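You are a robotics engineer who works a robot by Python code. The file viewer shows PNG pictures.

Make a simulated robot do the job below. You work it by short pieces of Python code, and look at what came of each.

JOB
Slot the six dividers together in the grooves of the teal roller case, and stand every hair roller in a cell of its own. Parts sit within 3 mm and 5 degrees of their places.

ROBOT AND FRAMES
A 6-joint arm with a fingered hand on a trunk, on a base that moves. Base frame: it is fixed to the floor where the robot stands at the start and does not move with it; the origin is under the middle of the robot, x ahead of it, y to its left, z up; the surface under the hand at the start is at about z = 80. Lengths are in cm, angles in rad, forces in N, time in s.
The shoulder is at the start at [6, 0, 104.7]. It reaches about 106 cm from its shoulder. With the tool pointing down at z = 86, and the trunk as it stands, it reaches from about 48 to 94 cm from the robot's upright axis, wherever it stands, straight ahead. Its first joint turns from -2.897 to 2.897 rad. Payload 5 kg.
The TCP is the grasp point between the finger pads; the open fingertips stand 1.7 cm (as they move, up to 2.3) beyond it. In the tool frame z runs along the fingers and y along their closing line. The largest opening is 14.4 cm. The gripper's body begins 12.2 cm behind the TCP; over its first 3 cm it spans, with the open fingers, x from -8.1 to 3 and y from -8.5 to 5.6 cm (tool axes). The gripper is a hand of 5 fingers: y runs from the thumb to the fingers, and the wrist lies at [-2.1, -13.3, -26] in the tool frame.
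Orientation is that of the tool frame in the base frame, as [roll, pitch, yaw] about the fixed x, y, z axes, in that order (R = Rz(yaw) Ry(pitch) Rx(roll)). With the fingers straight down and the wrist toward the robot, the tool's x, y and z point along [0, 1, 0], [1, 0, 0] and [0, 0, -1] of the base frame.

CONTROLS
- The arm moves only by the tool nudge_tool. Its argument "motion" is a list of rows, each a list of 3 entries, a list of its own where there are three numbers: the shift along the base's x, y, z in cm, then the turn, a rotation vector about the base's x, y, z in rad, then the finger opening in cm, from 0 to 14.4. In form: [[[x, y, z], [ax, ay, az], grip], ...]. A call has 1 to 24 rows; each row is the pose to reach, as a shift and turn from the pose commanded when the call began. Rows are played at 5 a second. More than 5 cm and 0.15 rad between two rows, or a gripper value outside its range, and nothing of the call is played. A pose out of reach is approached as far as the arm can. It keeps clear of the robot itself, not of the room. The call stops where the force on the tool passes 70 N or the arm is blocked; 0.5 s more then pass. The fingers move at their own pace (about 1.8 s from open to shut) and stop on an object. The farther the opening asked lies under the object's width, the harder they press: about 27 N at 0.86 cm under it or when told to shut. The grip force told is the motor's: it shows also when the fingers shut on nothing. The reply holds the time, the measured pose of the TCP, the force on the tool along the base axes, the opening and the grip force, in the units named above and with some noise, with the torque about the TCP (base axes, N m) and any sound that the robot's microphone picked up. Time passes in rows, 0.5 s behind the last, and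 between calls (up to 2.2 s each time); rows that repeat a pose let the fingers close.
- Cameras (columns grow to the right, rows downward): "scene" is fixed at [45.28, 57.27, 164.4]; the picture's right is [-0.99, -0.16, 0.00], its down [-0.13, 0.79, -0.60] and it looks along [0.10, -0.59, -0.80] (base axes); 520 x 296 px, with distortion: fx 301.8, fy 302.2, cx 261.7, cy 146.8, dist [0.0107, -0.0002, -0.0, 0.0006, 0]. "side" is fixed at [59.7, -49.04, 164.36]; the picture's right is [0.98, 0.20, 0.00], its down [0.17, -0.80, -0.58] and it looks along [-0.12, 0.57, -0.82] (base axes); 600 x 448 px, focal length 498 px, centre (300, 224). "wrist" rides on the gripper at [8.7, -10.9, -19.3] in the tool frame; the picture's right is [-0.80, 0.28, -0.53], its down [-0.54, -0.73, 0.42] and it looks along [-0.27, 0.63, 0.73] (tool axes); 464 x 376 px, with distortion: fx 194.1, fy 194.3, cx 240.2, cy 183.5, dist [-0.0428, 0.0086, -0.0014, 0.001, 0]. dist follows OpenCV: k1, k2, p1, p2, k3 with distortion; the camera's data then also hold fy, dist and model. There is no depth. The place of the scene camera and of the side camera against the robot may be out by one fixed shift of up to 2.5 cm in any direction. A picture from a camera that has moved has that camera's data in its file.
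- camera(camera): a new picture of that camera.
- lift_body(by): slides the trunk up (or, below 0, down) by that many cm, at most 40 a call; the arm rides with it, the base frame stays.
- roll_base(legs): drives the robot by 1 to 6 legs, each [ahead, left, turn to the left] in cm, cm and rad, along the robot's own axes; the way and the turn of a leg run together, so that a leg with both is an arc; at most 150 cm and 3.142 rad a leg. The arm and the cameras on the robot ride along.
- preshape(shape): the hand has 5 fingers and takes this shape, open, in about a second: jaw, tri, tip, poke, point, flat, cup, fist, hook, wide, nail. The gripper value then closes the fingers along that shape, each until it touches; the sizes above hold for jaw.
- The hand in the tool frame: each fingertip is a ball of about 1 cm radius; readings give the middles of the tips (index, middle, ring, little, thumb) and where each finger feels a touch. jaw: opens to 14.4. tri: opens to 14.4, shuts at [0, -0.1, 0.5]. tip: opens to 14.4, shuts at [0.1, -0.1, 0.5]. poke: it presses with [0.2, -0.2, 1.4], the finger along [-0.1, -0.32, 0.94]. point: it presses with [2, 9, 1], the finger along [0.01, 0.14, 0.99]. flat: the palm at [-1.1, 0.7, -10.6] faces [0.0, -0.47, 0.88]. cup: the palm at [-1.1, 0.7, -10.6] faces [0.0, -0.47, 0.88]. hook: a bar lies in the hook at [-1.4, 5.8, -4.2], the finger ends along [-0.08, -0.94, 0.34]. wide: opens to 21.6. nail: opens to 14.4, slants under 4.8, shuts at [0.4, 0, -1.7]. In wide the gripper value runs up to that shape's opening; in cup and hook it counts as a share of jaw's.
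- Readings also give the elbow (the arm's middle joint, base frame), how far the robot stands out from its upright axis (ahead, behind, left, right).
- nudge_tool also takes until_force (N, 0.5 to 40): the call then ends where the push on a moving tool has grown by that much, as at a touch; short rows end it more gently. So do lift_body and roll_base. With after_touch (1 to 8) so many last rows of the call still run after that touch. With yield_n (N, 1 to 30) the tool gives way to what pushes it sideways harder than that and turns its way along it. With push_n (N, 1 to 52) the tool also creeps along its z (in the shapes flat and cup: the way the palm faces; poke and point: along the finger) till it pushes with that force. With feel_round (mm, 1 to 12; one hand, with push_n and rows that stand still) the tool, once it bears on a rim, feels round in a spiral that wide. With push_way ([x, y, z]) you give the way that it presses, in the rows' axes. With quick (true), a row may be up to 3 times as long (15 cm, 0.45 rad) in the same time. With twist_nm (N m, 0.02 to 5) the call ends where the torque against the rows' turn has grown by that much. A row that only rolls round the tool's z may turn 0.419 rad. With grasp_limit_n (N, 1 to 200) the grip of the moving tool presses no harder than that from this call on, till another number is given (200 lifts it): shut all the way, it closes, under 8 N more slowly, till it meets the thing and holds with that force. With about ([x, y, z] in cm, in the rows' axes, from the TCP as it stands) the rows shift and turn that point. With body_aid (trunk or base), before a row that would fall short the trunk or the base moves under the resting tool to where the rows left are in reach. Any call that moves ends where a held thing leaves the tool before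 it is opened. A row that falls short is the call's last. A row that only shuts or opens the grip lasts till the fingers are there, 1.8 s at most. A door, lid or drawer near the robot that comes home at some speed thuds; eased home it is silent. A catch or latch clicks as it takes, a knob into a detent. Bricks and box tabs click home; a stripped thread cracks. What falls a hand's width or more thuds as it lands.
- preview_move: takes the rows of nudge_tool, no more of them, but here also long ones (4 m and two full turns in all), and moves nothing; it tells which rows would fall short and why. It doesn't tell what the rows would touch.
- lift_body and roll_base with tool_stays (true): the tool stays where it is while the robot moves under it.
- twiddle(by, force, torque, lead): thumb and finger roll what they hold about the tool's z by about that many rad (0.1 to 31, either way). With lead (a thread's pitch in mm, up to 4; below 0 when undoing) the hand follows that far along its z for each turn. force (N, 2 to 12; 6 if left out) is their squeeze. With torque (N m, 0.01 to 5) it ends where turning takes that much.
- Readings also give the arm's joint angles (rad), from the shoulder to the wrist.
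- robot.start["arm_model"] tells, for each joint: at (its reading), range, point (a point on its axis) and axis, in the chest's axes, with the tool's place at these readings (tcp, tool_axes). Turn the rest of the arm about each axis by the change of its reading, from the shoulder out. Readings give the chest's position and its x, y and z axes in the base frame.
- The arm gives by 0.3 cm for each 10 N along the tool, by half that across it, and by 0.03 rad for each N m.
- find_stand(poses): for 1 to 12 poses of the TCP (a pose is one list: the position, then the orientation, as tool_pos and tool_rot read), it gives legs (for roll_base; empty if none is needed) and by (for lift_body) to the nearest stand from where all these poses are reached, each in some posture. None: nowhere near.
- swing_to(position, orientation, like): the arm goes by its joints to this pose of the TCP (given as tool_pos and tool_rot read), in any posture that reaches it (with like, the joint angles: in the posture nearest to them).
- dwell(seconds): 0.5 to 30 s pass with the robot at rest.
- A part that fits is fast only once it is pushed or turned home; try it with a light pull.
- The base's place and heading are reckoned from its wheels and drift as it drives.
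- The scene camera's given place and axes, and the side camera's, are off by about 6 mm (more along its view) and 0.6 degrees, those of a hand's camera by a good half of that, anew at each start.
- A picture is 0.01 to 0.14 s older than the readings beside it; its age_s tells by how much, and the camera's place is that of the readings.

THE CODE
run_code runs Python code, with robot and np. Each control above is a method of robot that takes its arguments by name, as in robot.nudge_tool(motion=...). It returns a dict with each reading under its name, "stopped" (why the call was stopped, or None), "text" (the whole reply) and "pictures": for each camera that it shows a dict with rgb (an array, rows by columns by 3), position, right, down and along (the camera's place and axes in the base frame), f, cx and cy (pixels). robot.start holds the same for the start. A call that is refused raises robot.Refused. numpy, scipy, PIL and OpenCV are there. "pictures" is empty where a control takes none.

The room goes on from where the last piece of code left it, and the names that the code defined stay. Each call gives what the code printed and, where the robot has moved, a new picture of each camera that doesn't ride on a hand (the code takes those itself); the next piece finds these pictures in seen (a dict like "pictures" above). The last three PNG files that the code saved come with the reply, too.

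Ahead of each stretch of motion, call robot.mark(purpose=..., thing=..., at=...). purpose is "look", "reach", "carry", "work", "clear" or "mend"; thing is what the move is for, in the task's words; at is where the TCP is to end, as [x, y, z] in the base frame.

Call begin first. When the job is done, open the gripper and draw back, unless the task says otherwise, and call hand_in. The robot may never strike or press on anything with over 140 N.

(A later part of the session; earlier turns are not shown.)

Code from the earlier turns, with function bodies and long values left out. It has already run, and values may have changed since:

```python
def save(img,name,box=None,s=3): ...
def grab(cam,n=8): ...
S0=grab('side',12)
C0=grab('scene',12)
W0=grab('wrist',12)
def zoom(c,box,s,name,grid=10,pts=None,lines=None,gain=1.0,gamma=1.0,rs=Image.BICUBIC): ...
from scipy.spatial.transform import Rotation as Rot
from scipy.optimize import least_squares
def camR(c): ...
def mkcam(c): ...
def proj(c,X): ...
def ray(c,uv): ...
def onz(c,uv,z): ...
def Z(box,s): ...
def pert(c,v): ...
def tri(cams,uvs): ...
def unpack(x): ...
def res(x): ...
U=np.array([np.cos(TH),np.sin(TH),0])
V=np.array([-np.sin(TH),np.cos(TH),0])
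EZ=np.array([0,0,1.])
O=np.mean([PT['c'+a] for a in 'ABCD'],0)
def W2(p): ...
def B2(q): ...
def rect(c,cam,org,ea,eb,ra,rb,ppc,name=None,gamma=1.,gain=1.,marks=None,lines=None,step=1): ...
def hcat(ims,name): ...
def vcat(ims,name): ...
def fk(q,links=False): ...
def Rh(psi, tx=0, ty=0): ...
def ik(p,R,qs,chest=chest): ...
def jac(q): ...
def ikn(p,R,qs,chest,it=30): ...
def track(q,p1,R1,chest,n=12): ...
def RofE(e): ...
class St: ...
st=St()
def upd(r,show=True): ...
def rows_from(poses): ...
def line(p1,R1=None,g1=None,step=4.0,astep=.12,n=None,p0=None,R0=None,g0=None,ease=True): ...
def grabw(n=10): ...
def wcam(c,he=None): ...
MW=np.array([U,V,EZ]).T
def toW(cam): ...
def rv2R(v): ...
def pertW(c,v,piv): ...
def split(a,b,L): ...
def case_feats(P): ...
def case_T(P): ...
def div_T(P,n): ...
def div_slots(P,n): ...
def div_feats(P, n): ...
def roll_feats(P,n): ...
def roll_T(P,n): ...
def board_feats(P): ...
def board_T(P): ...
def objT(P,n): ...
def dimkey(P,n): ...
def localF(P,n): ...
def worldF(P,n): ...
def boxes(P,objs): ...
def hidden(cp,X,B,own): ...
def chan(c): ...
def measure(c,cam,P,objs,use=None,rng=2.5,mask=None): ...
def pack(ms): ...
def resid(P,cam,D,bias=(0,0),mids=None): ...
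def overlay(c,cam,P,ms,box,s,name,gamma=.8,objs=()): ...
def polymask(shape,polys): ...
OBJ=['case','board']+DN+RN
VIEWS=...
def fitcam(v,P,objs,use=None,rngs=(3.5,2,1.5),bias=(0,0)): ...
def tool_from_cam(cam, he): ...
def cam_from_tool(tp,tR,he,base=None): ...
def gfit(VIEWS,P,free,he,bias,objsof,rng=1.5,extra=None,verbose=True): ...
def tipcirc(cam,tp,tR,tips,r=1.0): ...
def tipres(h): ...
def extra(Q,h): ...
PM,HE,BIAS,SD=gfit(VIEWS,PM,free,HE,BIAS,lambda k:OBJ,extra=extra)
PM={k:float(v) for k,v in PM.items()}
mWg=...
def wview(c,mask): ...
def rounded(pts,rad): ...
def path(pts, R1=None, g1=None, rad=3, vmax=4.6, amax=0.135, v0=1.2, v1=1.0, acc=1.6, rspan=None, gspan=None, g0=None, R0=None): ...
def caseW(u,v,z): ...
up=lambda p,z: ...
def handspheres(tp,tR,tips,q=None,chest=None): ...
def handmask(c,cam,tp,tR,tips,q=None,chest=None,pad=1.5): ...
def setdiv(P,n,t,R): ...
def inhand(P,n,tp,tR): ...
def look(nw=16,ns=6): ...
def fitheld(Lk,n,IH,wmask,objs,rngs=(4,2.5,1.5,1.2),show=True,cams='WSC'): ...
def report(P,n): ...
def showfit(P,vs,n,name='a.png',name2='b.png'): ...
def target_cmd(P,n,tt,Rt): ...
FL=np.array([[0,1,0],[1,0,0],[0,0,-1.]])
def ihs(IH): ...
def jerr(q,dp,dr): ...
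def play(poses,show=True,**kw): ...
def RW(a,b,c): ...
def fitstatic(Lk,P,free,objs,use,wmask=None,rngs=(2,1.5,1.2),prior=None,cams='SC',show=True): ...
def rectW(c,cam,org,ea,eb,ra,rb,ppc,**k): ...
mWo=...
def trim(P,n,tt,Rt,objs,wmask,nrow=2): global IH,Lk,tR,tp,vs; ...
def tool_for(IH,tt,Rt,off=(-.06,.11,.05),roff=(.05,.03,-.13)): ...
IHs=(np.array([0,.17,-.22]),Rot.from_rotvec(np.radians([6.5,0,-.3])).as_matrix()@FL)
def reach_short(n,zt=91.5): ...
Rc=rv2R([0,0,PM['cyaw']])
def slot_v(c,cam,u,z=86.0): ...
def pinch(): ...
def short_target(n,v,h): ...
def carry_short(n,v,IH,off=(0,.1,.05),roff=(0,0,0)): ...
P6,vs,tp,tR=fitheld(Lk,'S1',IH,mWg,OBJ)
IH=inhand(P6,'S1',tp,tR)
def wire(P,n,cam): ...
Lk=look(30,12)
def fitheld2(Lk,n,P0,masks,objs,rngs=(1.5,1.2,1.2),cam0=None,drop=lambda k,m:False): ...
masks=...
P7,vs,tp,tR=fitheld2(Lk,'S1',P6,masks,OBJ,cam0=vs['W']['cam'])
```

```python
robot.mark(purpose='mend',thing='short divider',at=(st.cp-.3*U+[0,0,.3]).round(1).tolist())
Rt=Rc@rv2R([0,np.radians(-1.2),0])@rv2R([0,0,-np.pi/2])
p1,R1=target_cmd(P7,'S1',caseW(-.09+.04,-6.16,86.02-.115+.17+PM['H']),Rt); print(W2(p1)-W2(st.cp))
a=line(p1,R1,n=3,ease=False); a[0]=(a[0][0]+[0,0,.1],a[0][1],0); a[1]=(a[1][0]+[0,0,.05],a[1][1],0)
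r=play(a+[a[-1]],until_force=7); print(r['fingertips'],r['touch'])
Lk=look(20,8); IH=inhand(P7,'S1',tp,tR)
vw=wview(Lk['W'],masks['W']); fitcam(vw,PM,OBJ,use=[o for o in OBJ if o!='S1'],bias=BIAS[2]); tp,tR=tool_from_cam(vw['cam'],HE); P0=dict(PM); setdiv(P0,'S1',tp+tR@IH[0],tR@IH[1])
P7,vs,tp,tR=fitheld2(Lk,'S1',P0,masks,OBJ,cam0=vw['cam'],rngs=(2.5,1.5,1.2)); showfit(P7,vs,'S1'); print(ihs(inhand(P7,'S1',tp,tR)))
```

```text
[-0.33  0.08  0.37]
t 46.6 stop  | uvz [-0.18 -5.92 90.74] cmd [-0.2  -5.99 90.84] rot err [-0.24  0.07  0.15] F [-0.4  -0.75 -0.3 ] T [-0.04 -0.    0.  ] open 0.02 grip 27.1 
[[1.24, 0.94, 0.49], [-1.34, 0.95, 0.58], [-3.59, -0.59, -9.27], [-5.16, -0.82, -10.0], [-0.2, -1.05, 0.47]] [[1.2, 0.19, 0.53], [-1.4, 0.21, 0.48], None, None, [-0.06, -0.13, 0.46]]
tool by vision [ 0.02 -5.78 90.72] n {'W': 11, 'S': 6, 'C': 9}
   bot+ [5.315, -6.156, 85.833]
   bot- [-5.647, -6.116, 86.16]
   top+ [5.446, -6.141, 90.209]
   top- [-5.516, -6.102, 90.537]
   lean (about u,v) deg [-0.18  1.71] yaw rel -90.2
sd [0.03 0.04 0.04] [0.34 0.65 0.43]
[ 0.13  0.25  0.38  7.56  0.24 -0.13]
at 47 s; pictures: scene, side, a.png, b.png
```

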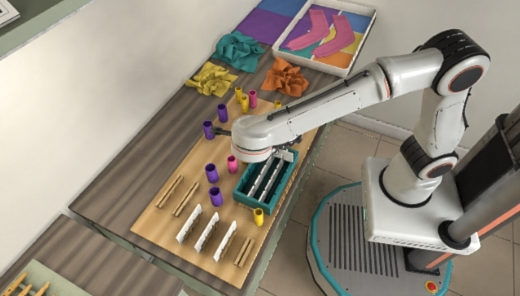

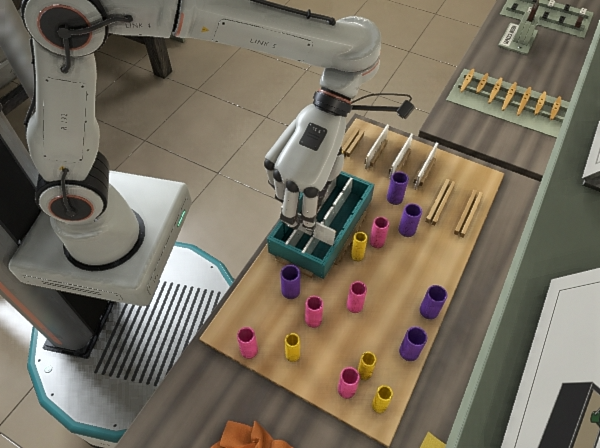

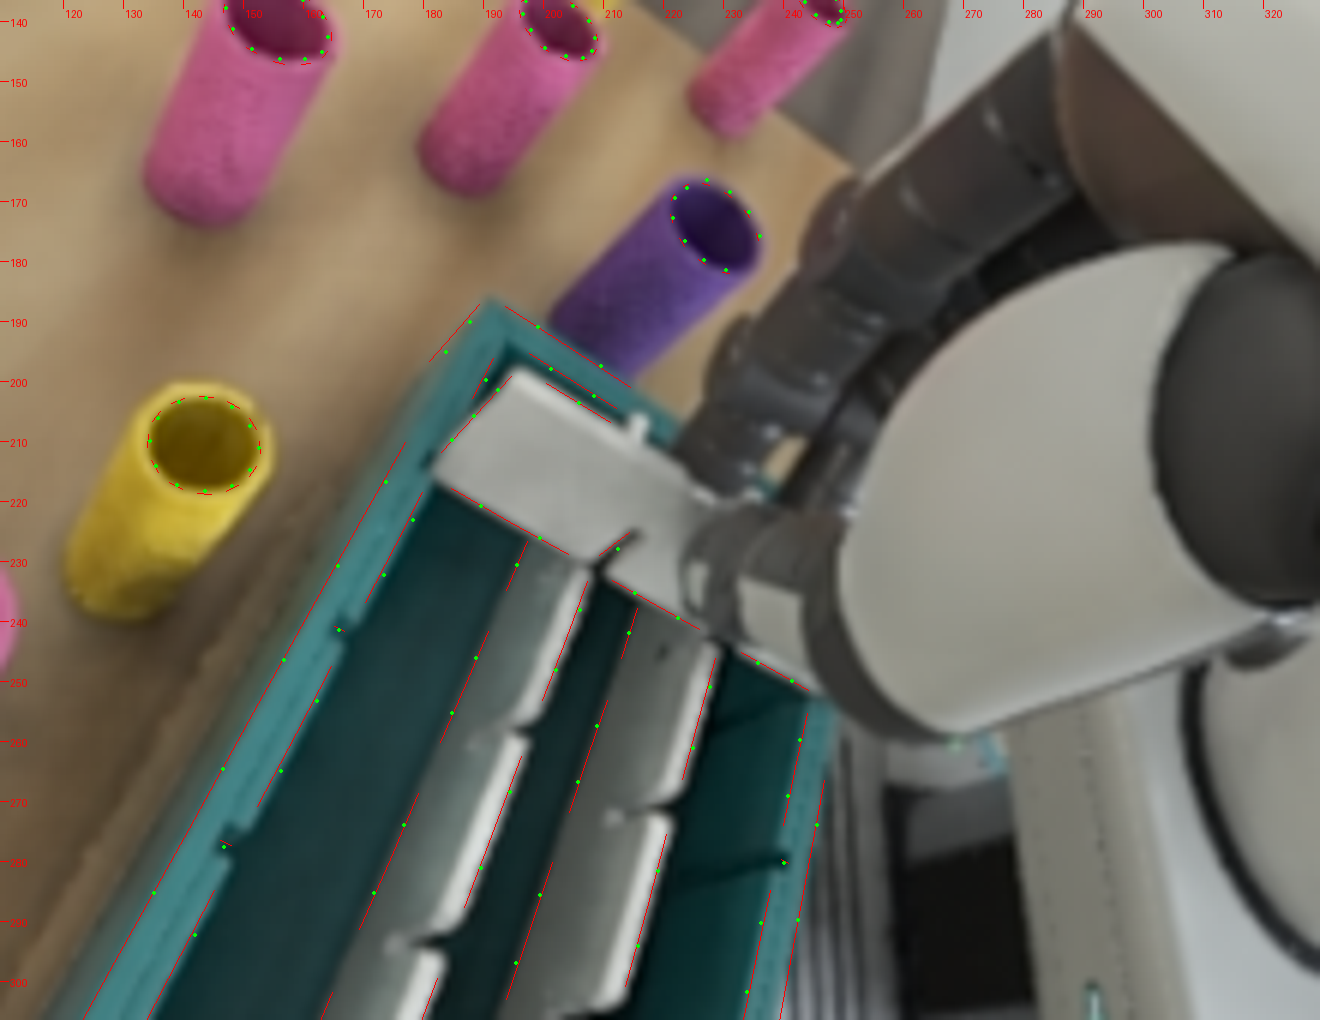

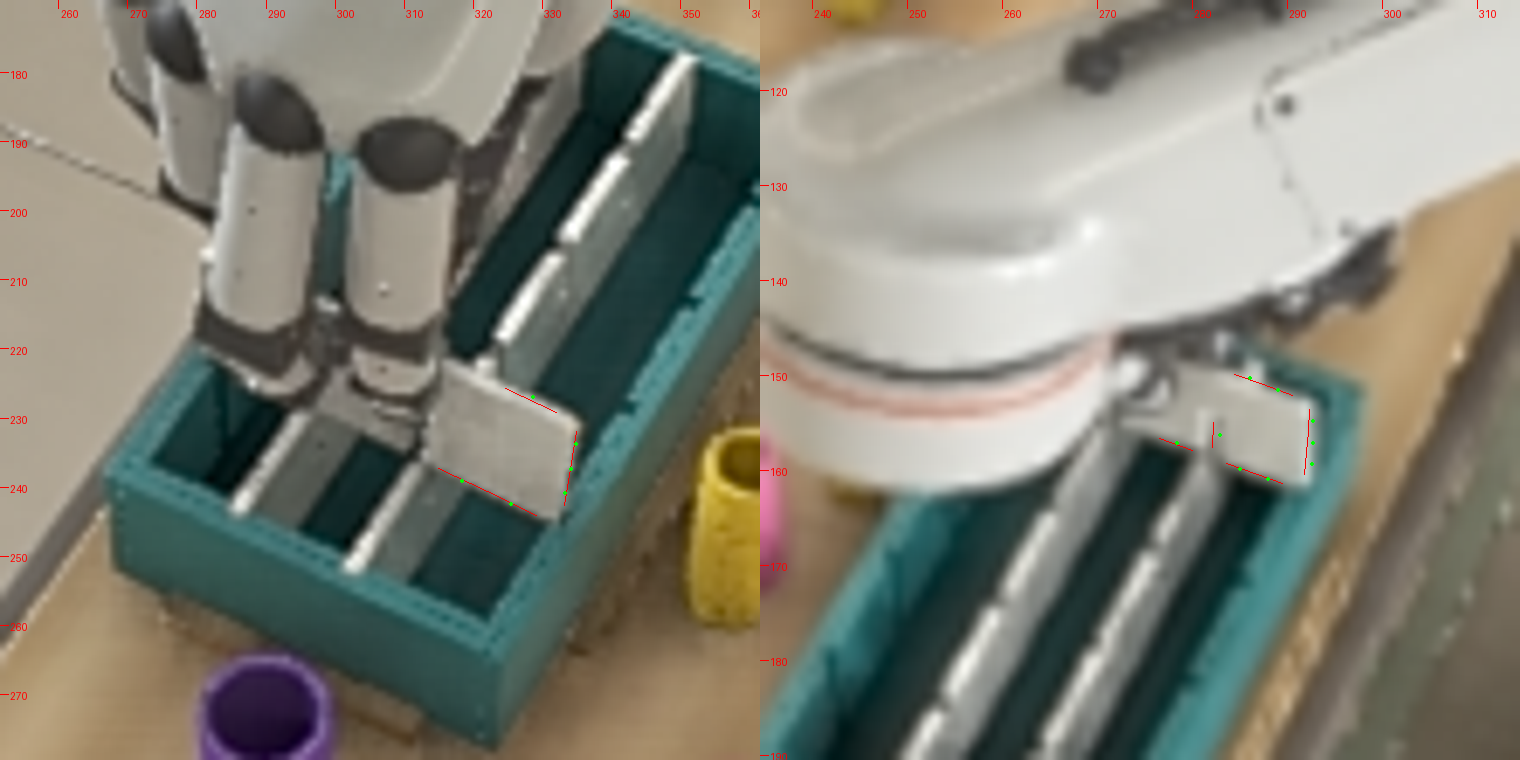

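```python
IH=inhand(P7,'S1',tp,tR)
p1,R1=target_cmd(P7,'S1',caseW(0,-6.15,86.03+PM['H']),Rc@rv2R([0,0,-np.pi/2])); print(W2(p1)-W2(st.cp))
robot.mark(purpose='work',thing='short divider',at=(p1-[0,0,3.3]).round(1).tolist())
poses=[(p1-[0,0,d],R1,0) for d in (0,.12,.25,.45,.8,1.2,1.6,1.9,2.1,2.3,2.5,2.8,3.1,3.3)]
r=play(poses,until_force=4); print(r['fingertips'],r['touch'])
def relook(n,masks=None,nw=16,rngs=(2.5,1.5,1.2)):
    global Lk,vs,tp,tR
    Lk=look(nw,8); vw=wview(Lk['W'],mWs); fitcam(vw,PM,OBJ,use=[o for o in OBJ if o!=n],bias=BIAS[2]); tp,tR=tool_from_cam(vw['cam'],HE); P0=dict(PM); setdiv(P0,n,tp+tR@IH[0],tR@IH[1])
    if masks is None: masks={k:handmask(Lk[k],VIEWS[k]['cam'],tp,tR,Lk['tips'],Lk['q'],Lk['chest'],pad=0) for k in 'SC'}
    masks['W']=mWs
    P,vs,tp,tR=fitheld2(Lk,n,P0,masks,OBJ,cam0=vw['cam'],rngs=rngs); showfit(P,vs,n); print(ihs(inhand(P,n,tp,tR))); return P
mWs=masks['W']
P7=relook('S1')
```

```text
[ 0.02 -0.03  0.03]
t 50.2 stop stopped in row 14: the force on the tool changed by as much as was ask | uvz [ 0.02 -5.97 87.66] cmd [-0.18 -6.02 87.66] rot err [-0.22 -0.   -0.06] F [ 0.51  0.05 -0.1 ] T [ 0.04 -0.01 -0.04] open 0.02 grip 27.6 
[[1.13, 0.95, 0.65], [-1.31, 0.86, 0.58], [-3.59, -0.59, -9.27], [-5.16, -0.82, -10.0], [-0.2, -1.05, 0.47]] [[1.07, 0.16, 0.57], [-1.29, 0.25, 0.51], None, None, [-0.03, -0.18, 0.52]]
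tool by vision [ 0.12 -5.9  87.76] n {'W': 3, 'S': 7, 'C': 0}
   bot+ [5.752, -6.193, 82.987]
   bot- [-5.215, -6.198, 82.982]
   top+ [5.75, -6.183, 87.365]
   top- [-5.217, -6.187, 87.36]
   lean (about u,v) deg [-0.13 -0.03] yaw rel -89.98
sd [0.07 0.04 0.05] [0.36 0.83 0.62]
[ 0.31  0.18  0.42  7.44  0.38 -0.41]
at 50 s; pictures: scene, side, a.png, b.png
```

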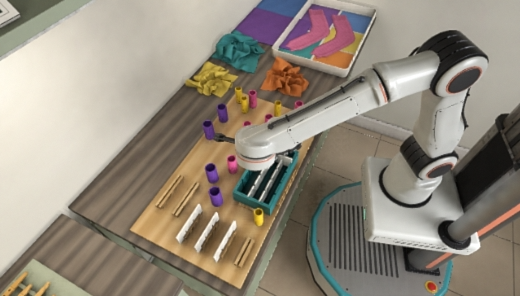

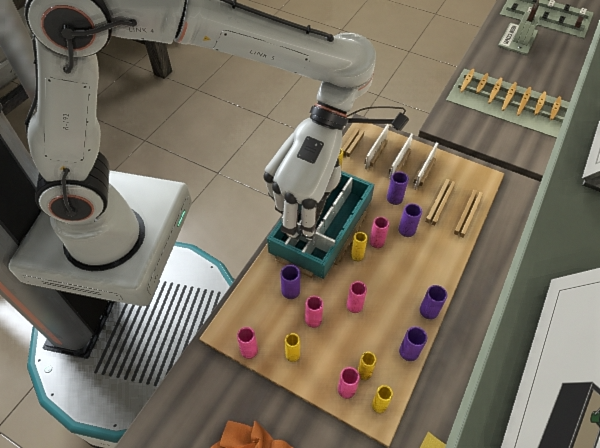

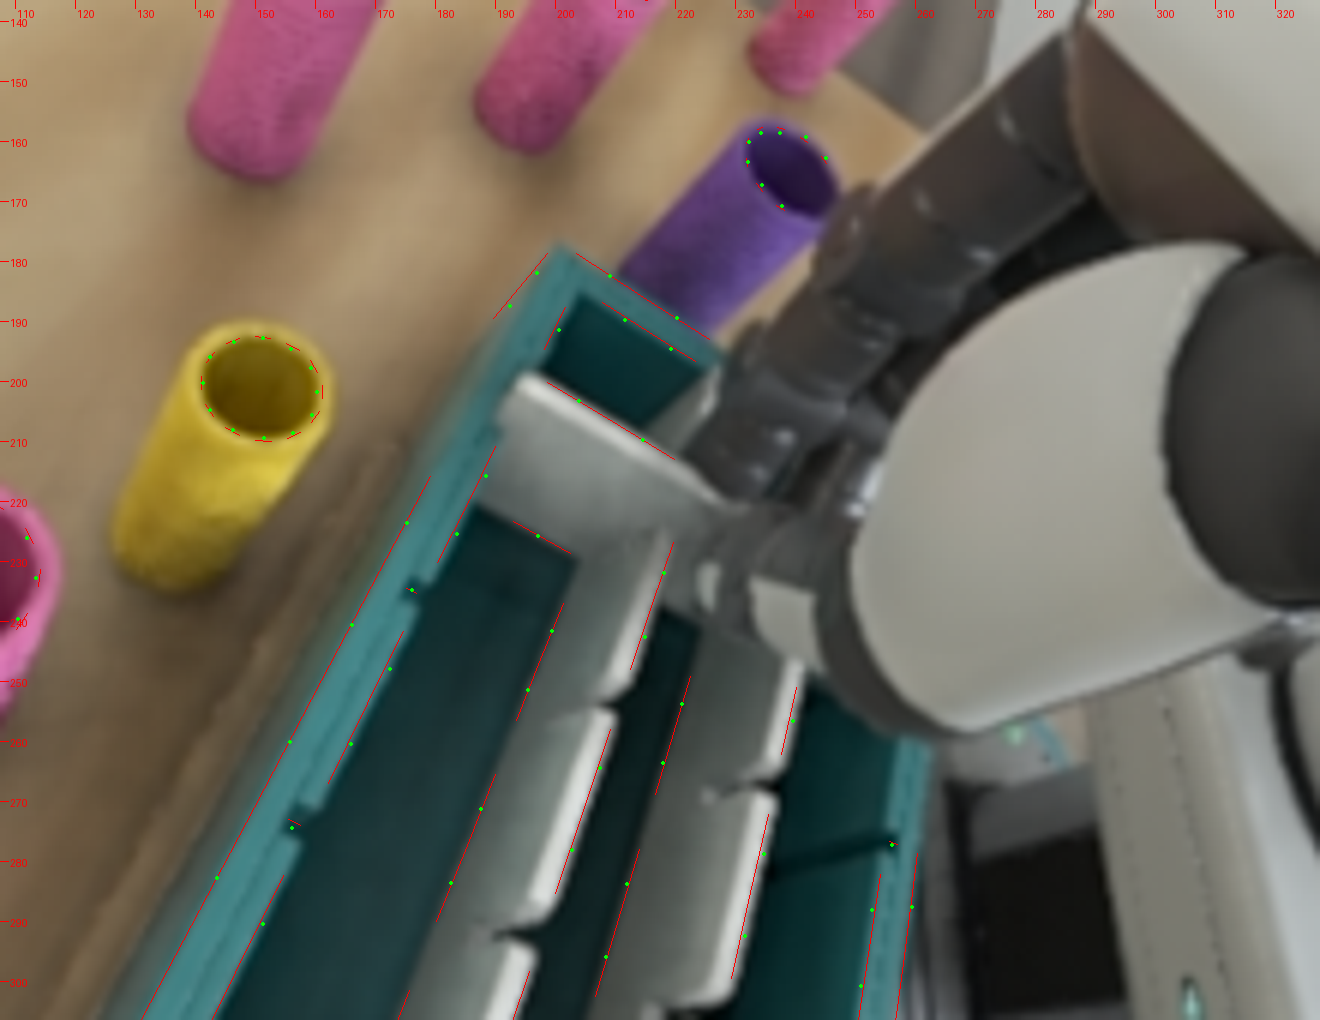

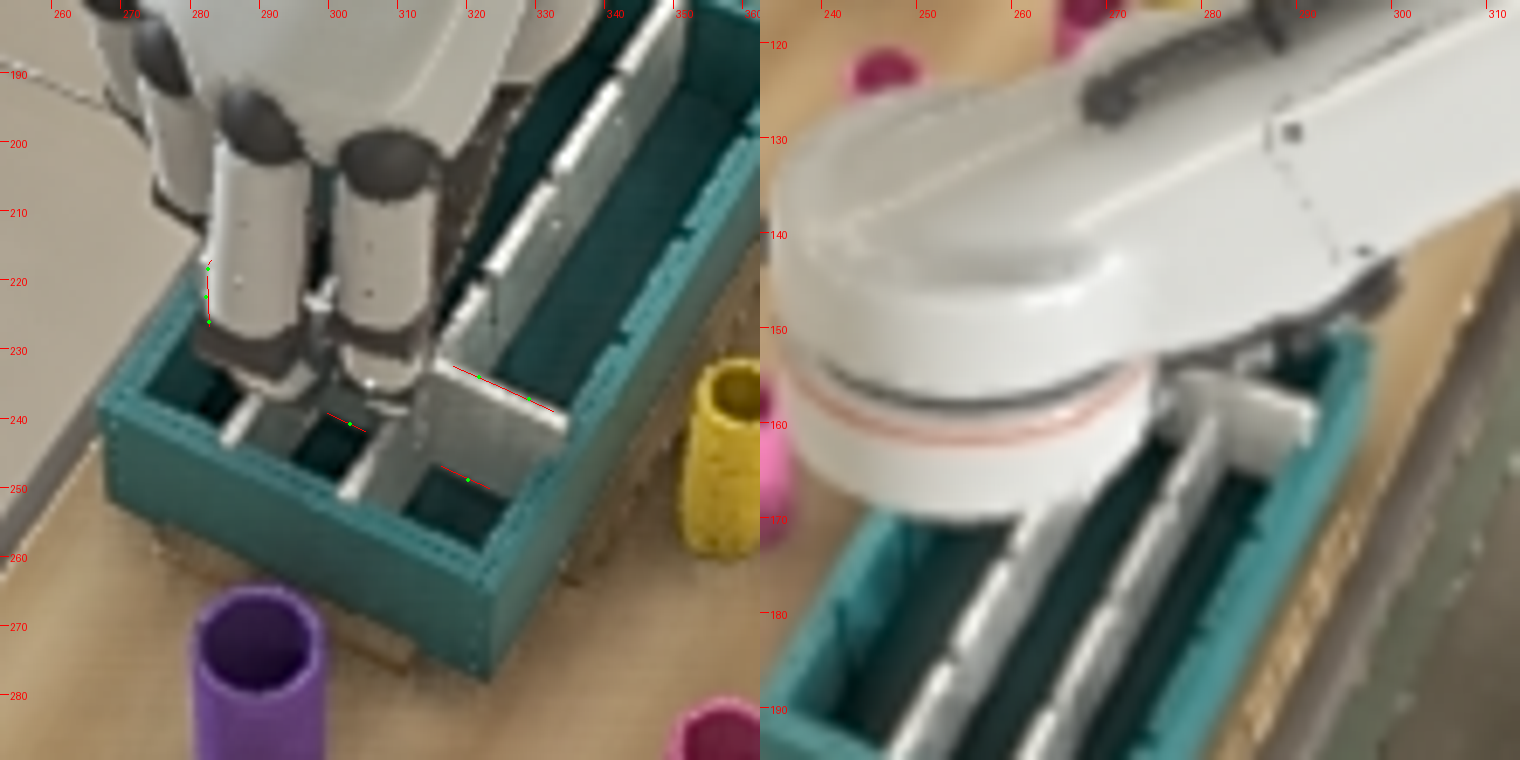

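```python
robot.mark(purpose='clear',thing='short divider',at=st.cp.round(1).tolist())
r=play([(st.cp+[0,0,.1],st.cR,1.0)]); print(r['text'][-600:]); 
Lk=look(12,6); zoom(Lk['W'],(130,150,300,310),6,'a.png',gamma=.8)
hcat([zoom(Lk['S'],(260,180,360,280),8,None),zoom(Lk['C'],(230,120,310,200),10,None)],'b.png')
```

```text
t 50.8 stop  | uvz [-0.01 -5.93 87.69] cmd [-0.18 -6.02 87.76] rot err [-0.22 -0.   -0.06] F [-0.68 -0.52  0.2 ] T [ 0.01 -0.02  0.01] open 0.11 grip 0.0 
e: 0.0
shape: tri
fingertips: [[1.08, 1.04, 0.63], [-1.31, 1.08, 0.58], [-3.59, -0.59, -9.27], [-5.16, -0.82, -10.0], [-0.02, -1.19, 0.4]]
touch: [[1.07, 0.28, 0.51], [-1.3, 0.29, 0.56], -, -, [-0.04, -0.29, 0.52]]
joint angles: [-0.384, 0.225, 0.0, 1.798, -1.253, 2.044, 1.686]
elbow: [16.84, 4.38, 126.52]
joints allow a turn about the tool's z of: [1.92, -1.92]
trunk travel left (down, up): [-33.7, 25.3]
robot x, y, heading: [0.08, -0.04, 0.0]
stands out: [64.5, 31.9, 31.9, 31.9]
chest position: [0.18, -0.02, 92.78]
chest axes: [[1.0, 0.0, -0.0008], [0.0, 1.0, -0.0008], [0.0008, 0.0008, 1.0]]
at 51 s; pictures: scene, side, a.png, b.png
```

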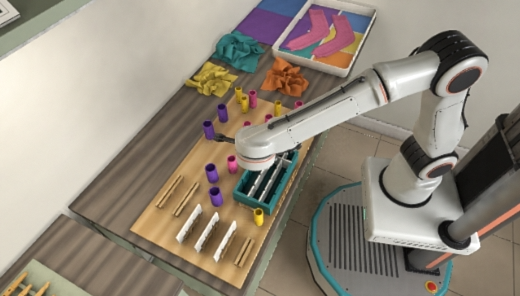

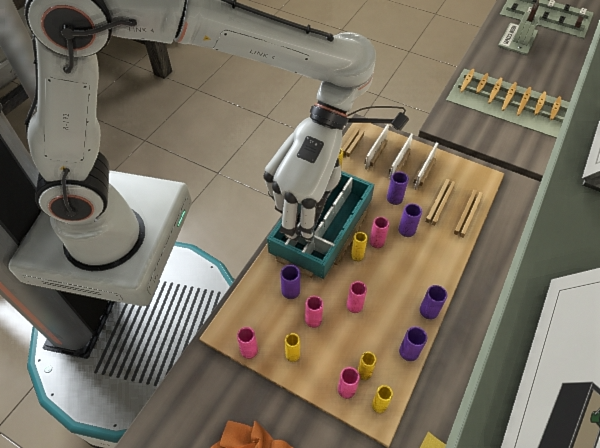

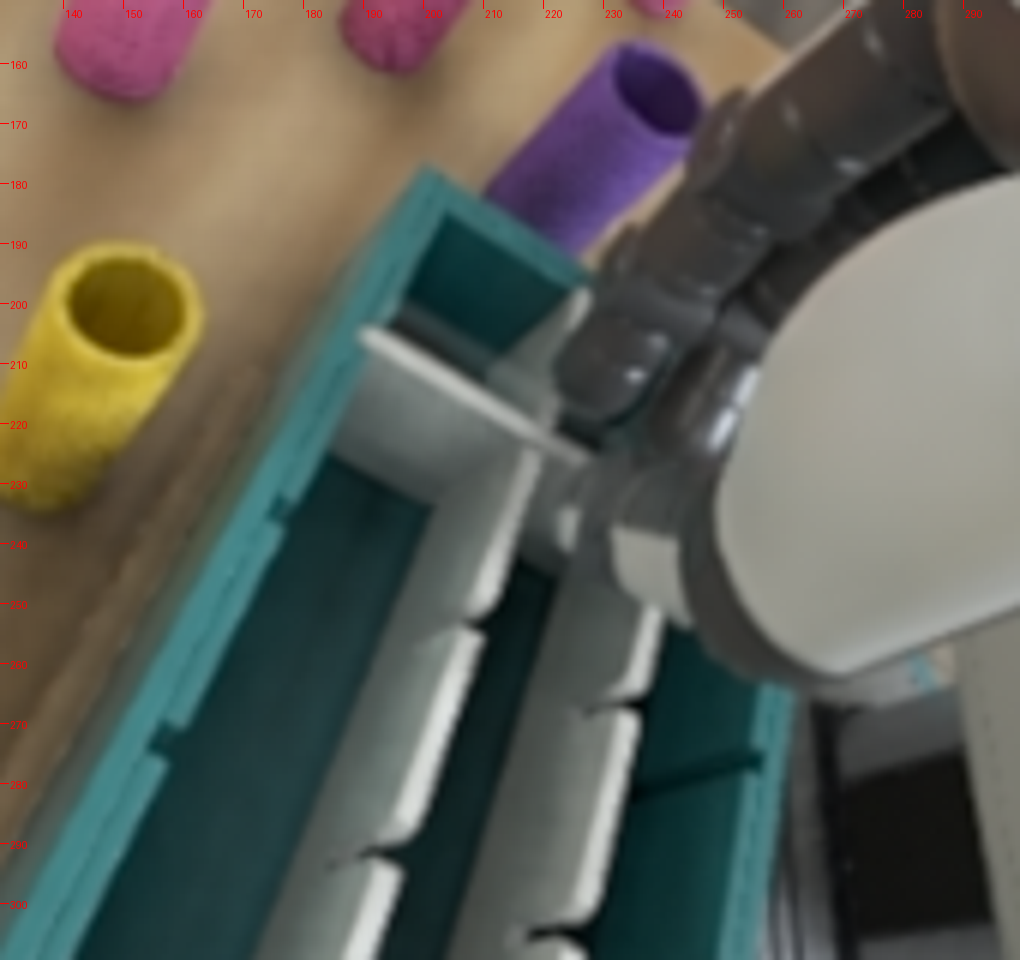

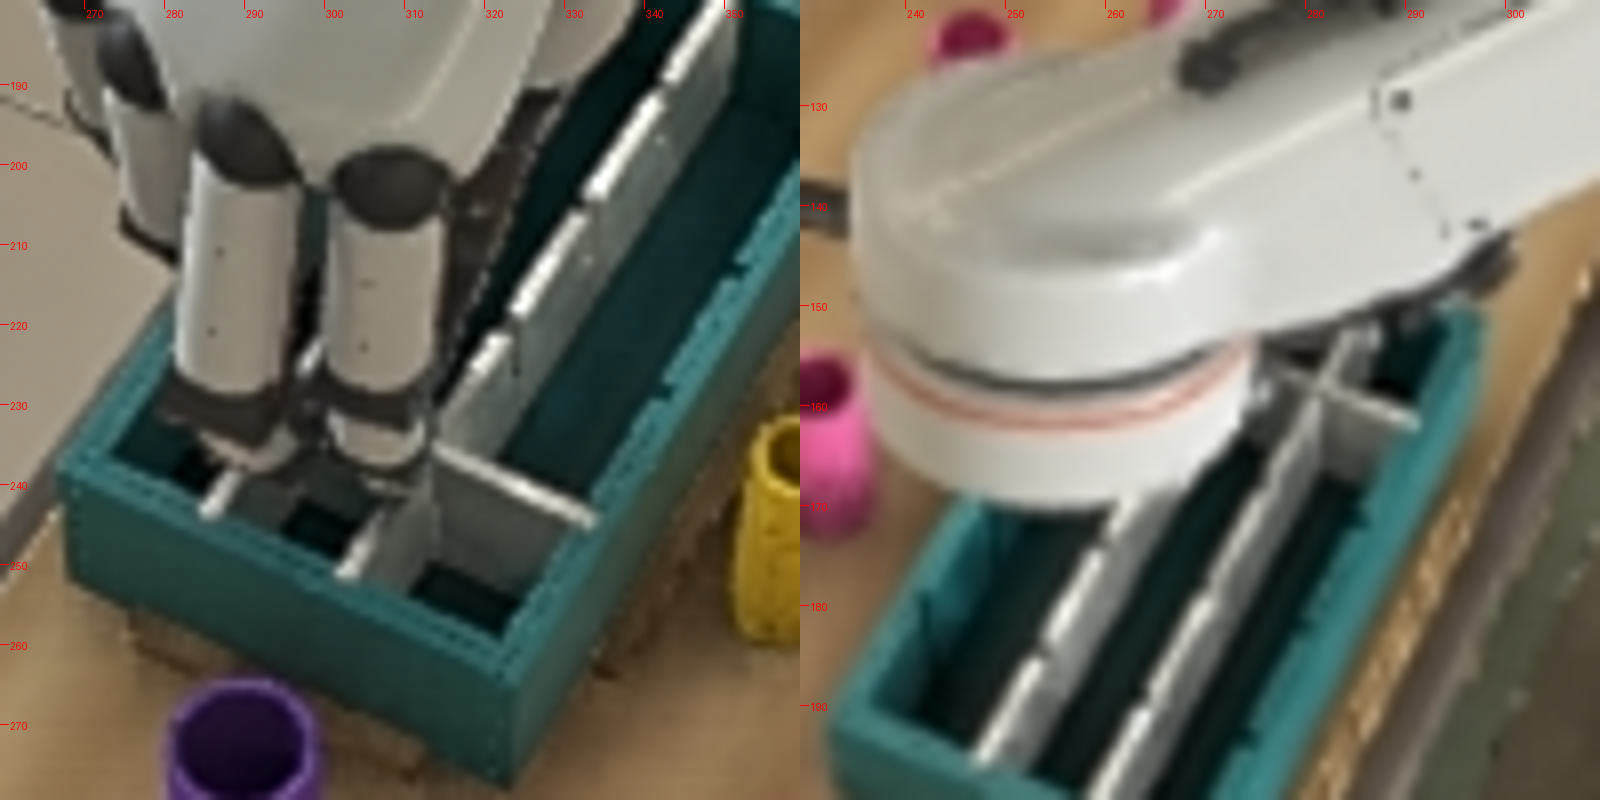

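```python
r=upd(robot.dwell(seconds=.5)); print(r['fingertips'],r.get('touch'))
Lk=look(16,8); zoom(Lk['W'],(150,160,280,290),8,'a.png',gamma=.8)
setdiv(PM,'S1',caseW(0,-6.15,86.0),Rc@rv2R([0,0,-np.pi/2]))
vw=wview(Lk['W'],mWo); fitcam(vw,PM,OBJ,use=[o for o in OBJ if o!='S1'],bias=BIAS[2])
zoom(Lk['W'],(150,160,280,290),8,'b.png',gamma=.8,lines=wire(PM,'S1',vw['cam']))
hcat([zoom(Lk['S'],(280,210,350,270),11,None,lines=wire(PM,'S1',VIEWS['S']['cam'])),zoom(Lk['C'],(260,135,300,175),16,None,lines=wire(PM,'S1',VIEWS['C']['cam']))],'c.png')
```

```text
t 51.6 stop None uvz [-0.01 -5.93 87.69] rot err deg [ -7.4   -3.66 -90.34] F(uvz) [-0.3   0.64 -0.1 ] T [ 0.02 -0.03  0.01] open 0.98 grip 0.1
[[1.19, 1.53, 0.65], [-1.31, 1.58, 0.63], [-3.42, -0.92, -8.3], [-5.2, -1.06, -9.19], [-0.01, -1.54, 0.5]] None
at 52 s; pictures: scene, side, a.png, b.png, c.png
```

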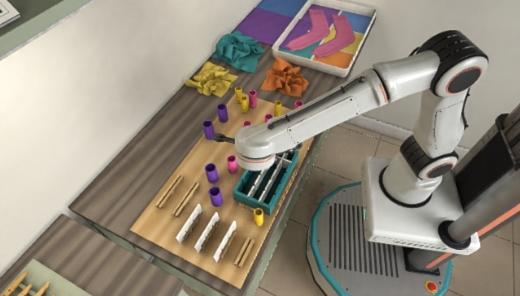

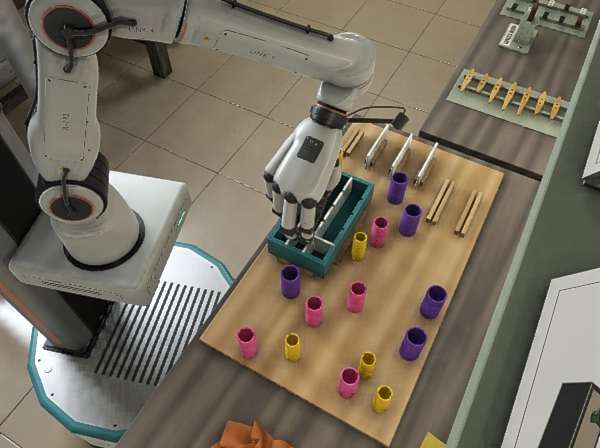

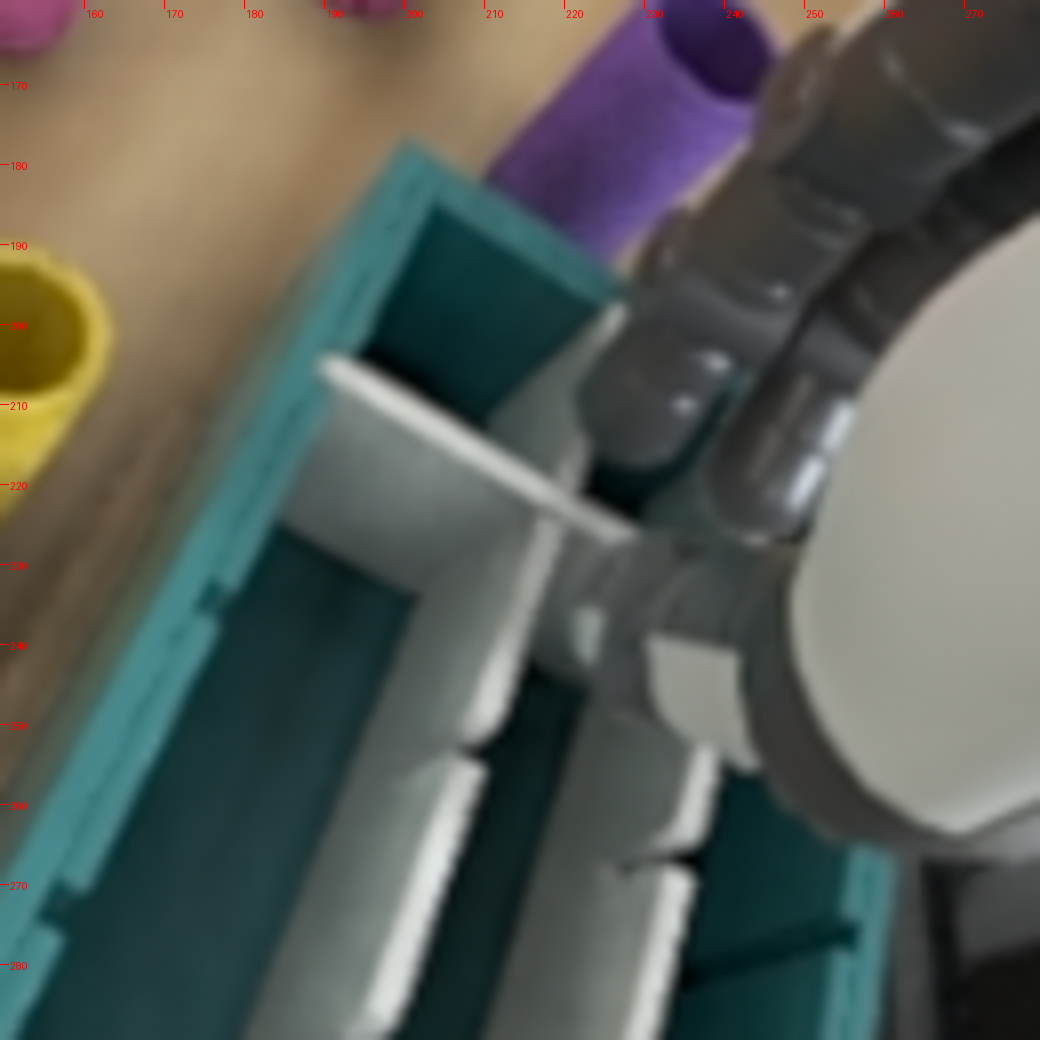

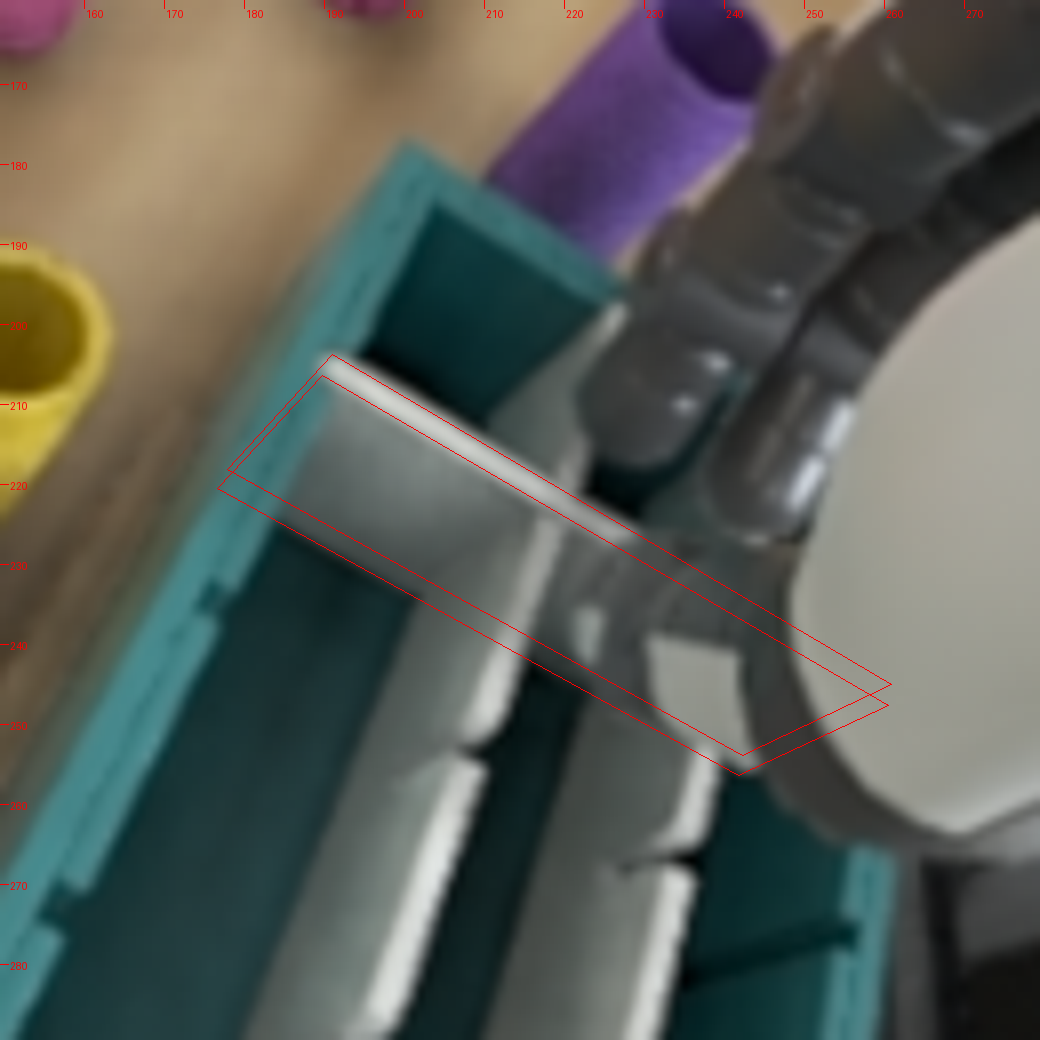

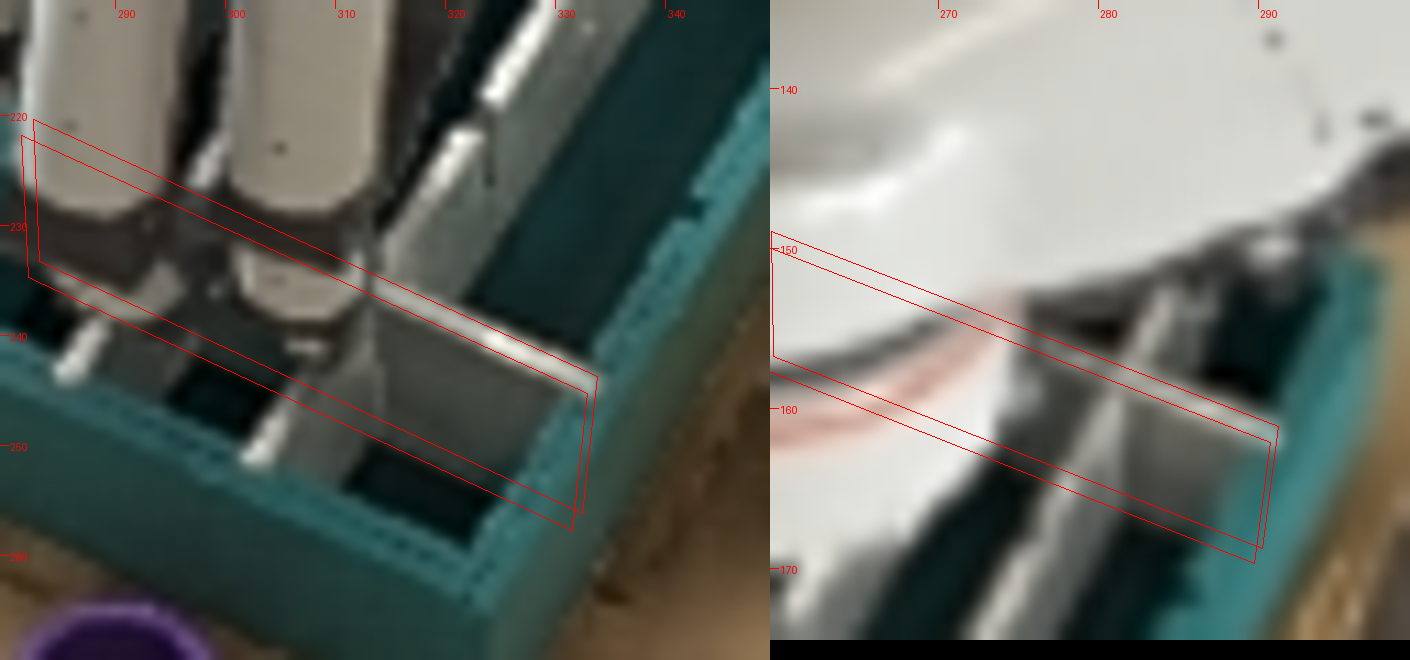

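```python
CAL=[]
def calrec(cam,c): CAL.append((B2(cam['p']),MW@cam['R'],c['tp'],c['tR'],c.get('cp'),c.get('cR')))
for k in('W0','W1','W2','W3'): calrec(VIEWS[k]['cam'],VIEWS[k]['c'])
calrec(vw['cam'],Lk['W'])
e=np.array([.07,-.15,-.22]); O_old=O.copy(); HE_old=HE.copy()
O=O+(-.15*U+.07*V+.22*EZ); HE=HE.copy(); HE[:3]+=e
CAL=[(p-O_old+O,)+tuple(x) for p,*x in CAL]
tp,tR=tool_from_cam(vw['cam'],HE); print(tp,W2(st.p),W2(st.cp))
IHs=(np.array([0,.05,-.62]),Rot.from_rotvec(np.radians([7,0,-.3])).as_matrix()@FL)
def reach_short(n,zt=91.5):
    t,R=div_T(PM,n); pg,Rg=tool_for(IHs,t,rv2R([0,0,PM['cyaw']]),off=(.06,.05,-.08),roff=(0,0,0))
    robot.mark(purpose='reach',thing='short divider',at=pg.round(1).tolist())
    poses=path([st.cp,up(st.cp,zt),up(pg,zt),pg],Rg,2.0,rad=[2.5,3],v0=.9,v1=.8,rspan=(1.5,4),gspan=(1.5,8)); print(len(poses))
    r=play(poses)
    global Lk,vw,tp,tR
    Lk=look(10,6); vw=wview(Lk['W'],mWo); fitcam(vw,PM,OBJ,bias=BIAS[2]); tp,tR=tool_from_cam(vw['cam'],HE); calrec(vw['cam'],Lk['W'])
    print(tp,np.degrees(Rot.from_matrix(tR@(MW.T@st.cR).T).as_rotvec()),len(vw['ms']),ihs(inhand(PM,n,tp,tR)))
    zoom(Lk['W'],(110,130,340,320),5,'a.png',lines=wire(PM,n,vw['cam']))
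    hcat([zoom(Lk['S'],(255,100,450,290),5,None),zoom(Lk['C'],(165,125,310,285),6,None)],'b.png')
    return r
r=reach_short('S2')
P7,_=fitstatic(Lk,PM,['cu','cv','cyaw'],OBJ,['case'])
```

```text
[ 0.01 -6.04 87.6 ] [ 0.14 -6.   87.47] [-0.03 -6.09 87.54]
15
t 55.0 stop  | uvz [ 1.7  23.45 84.77] cmd [ 1.63 23.45 84.75] rot err [-0.25  0.15 -0.15] F [ 0.15 -0.16  0.5 ] T [ 0.02 -0.    0.01] open 1.92 grip 0.0 
[ 1.7  23.49 84.78] [-0.11 -0.2  -0.09] 88 [ 0.01  0.03 -0.51  7.24  0.09 -0.14]
{'cu': (0.1606, 0.005), 'cv': (0.0375, 0.008), 'cyaw': (-0.0037, 0.001)}
at 55 s; pictures: scene, side, a.png, b.png
```

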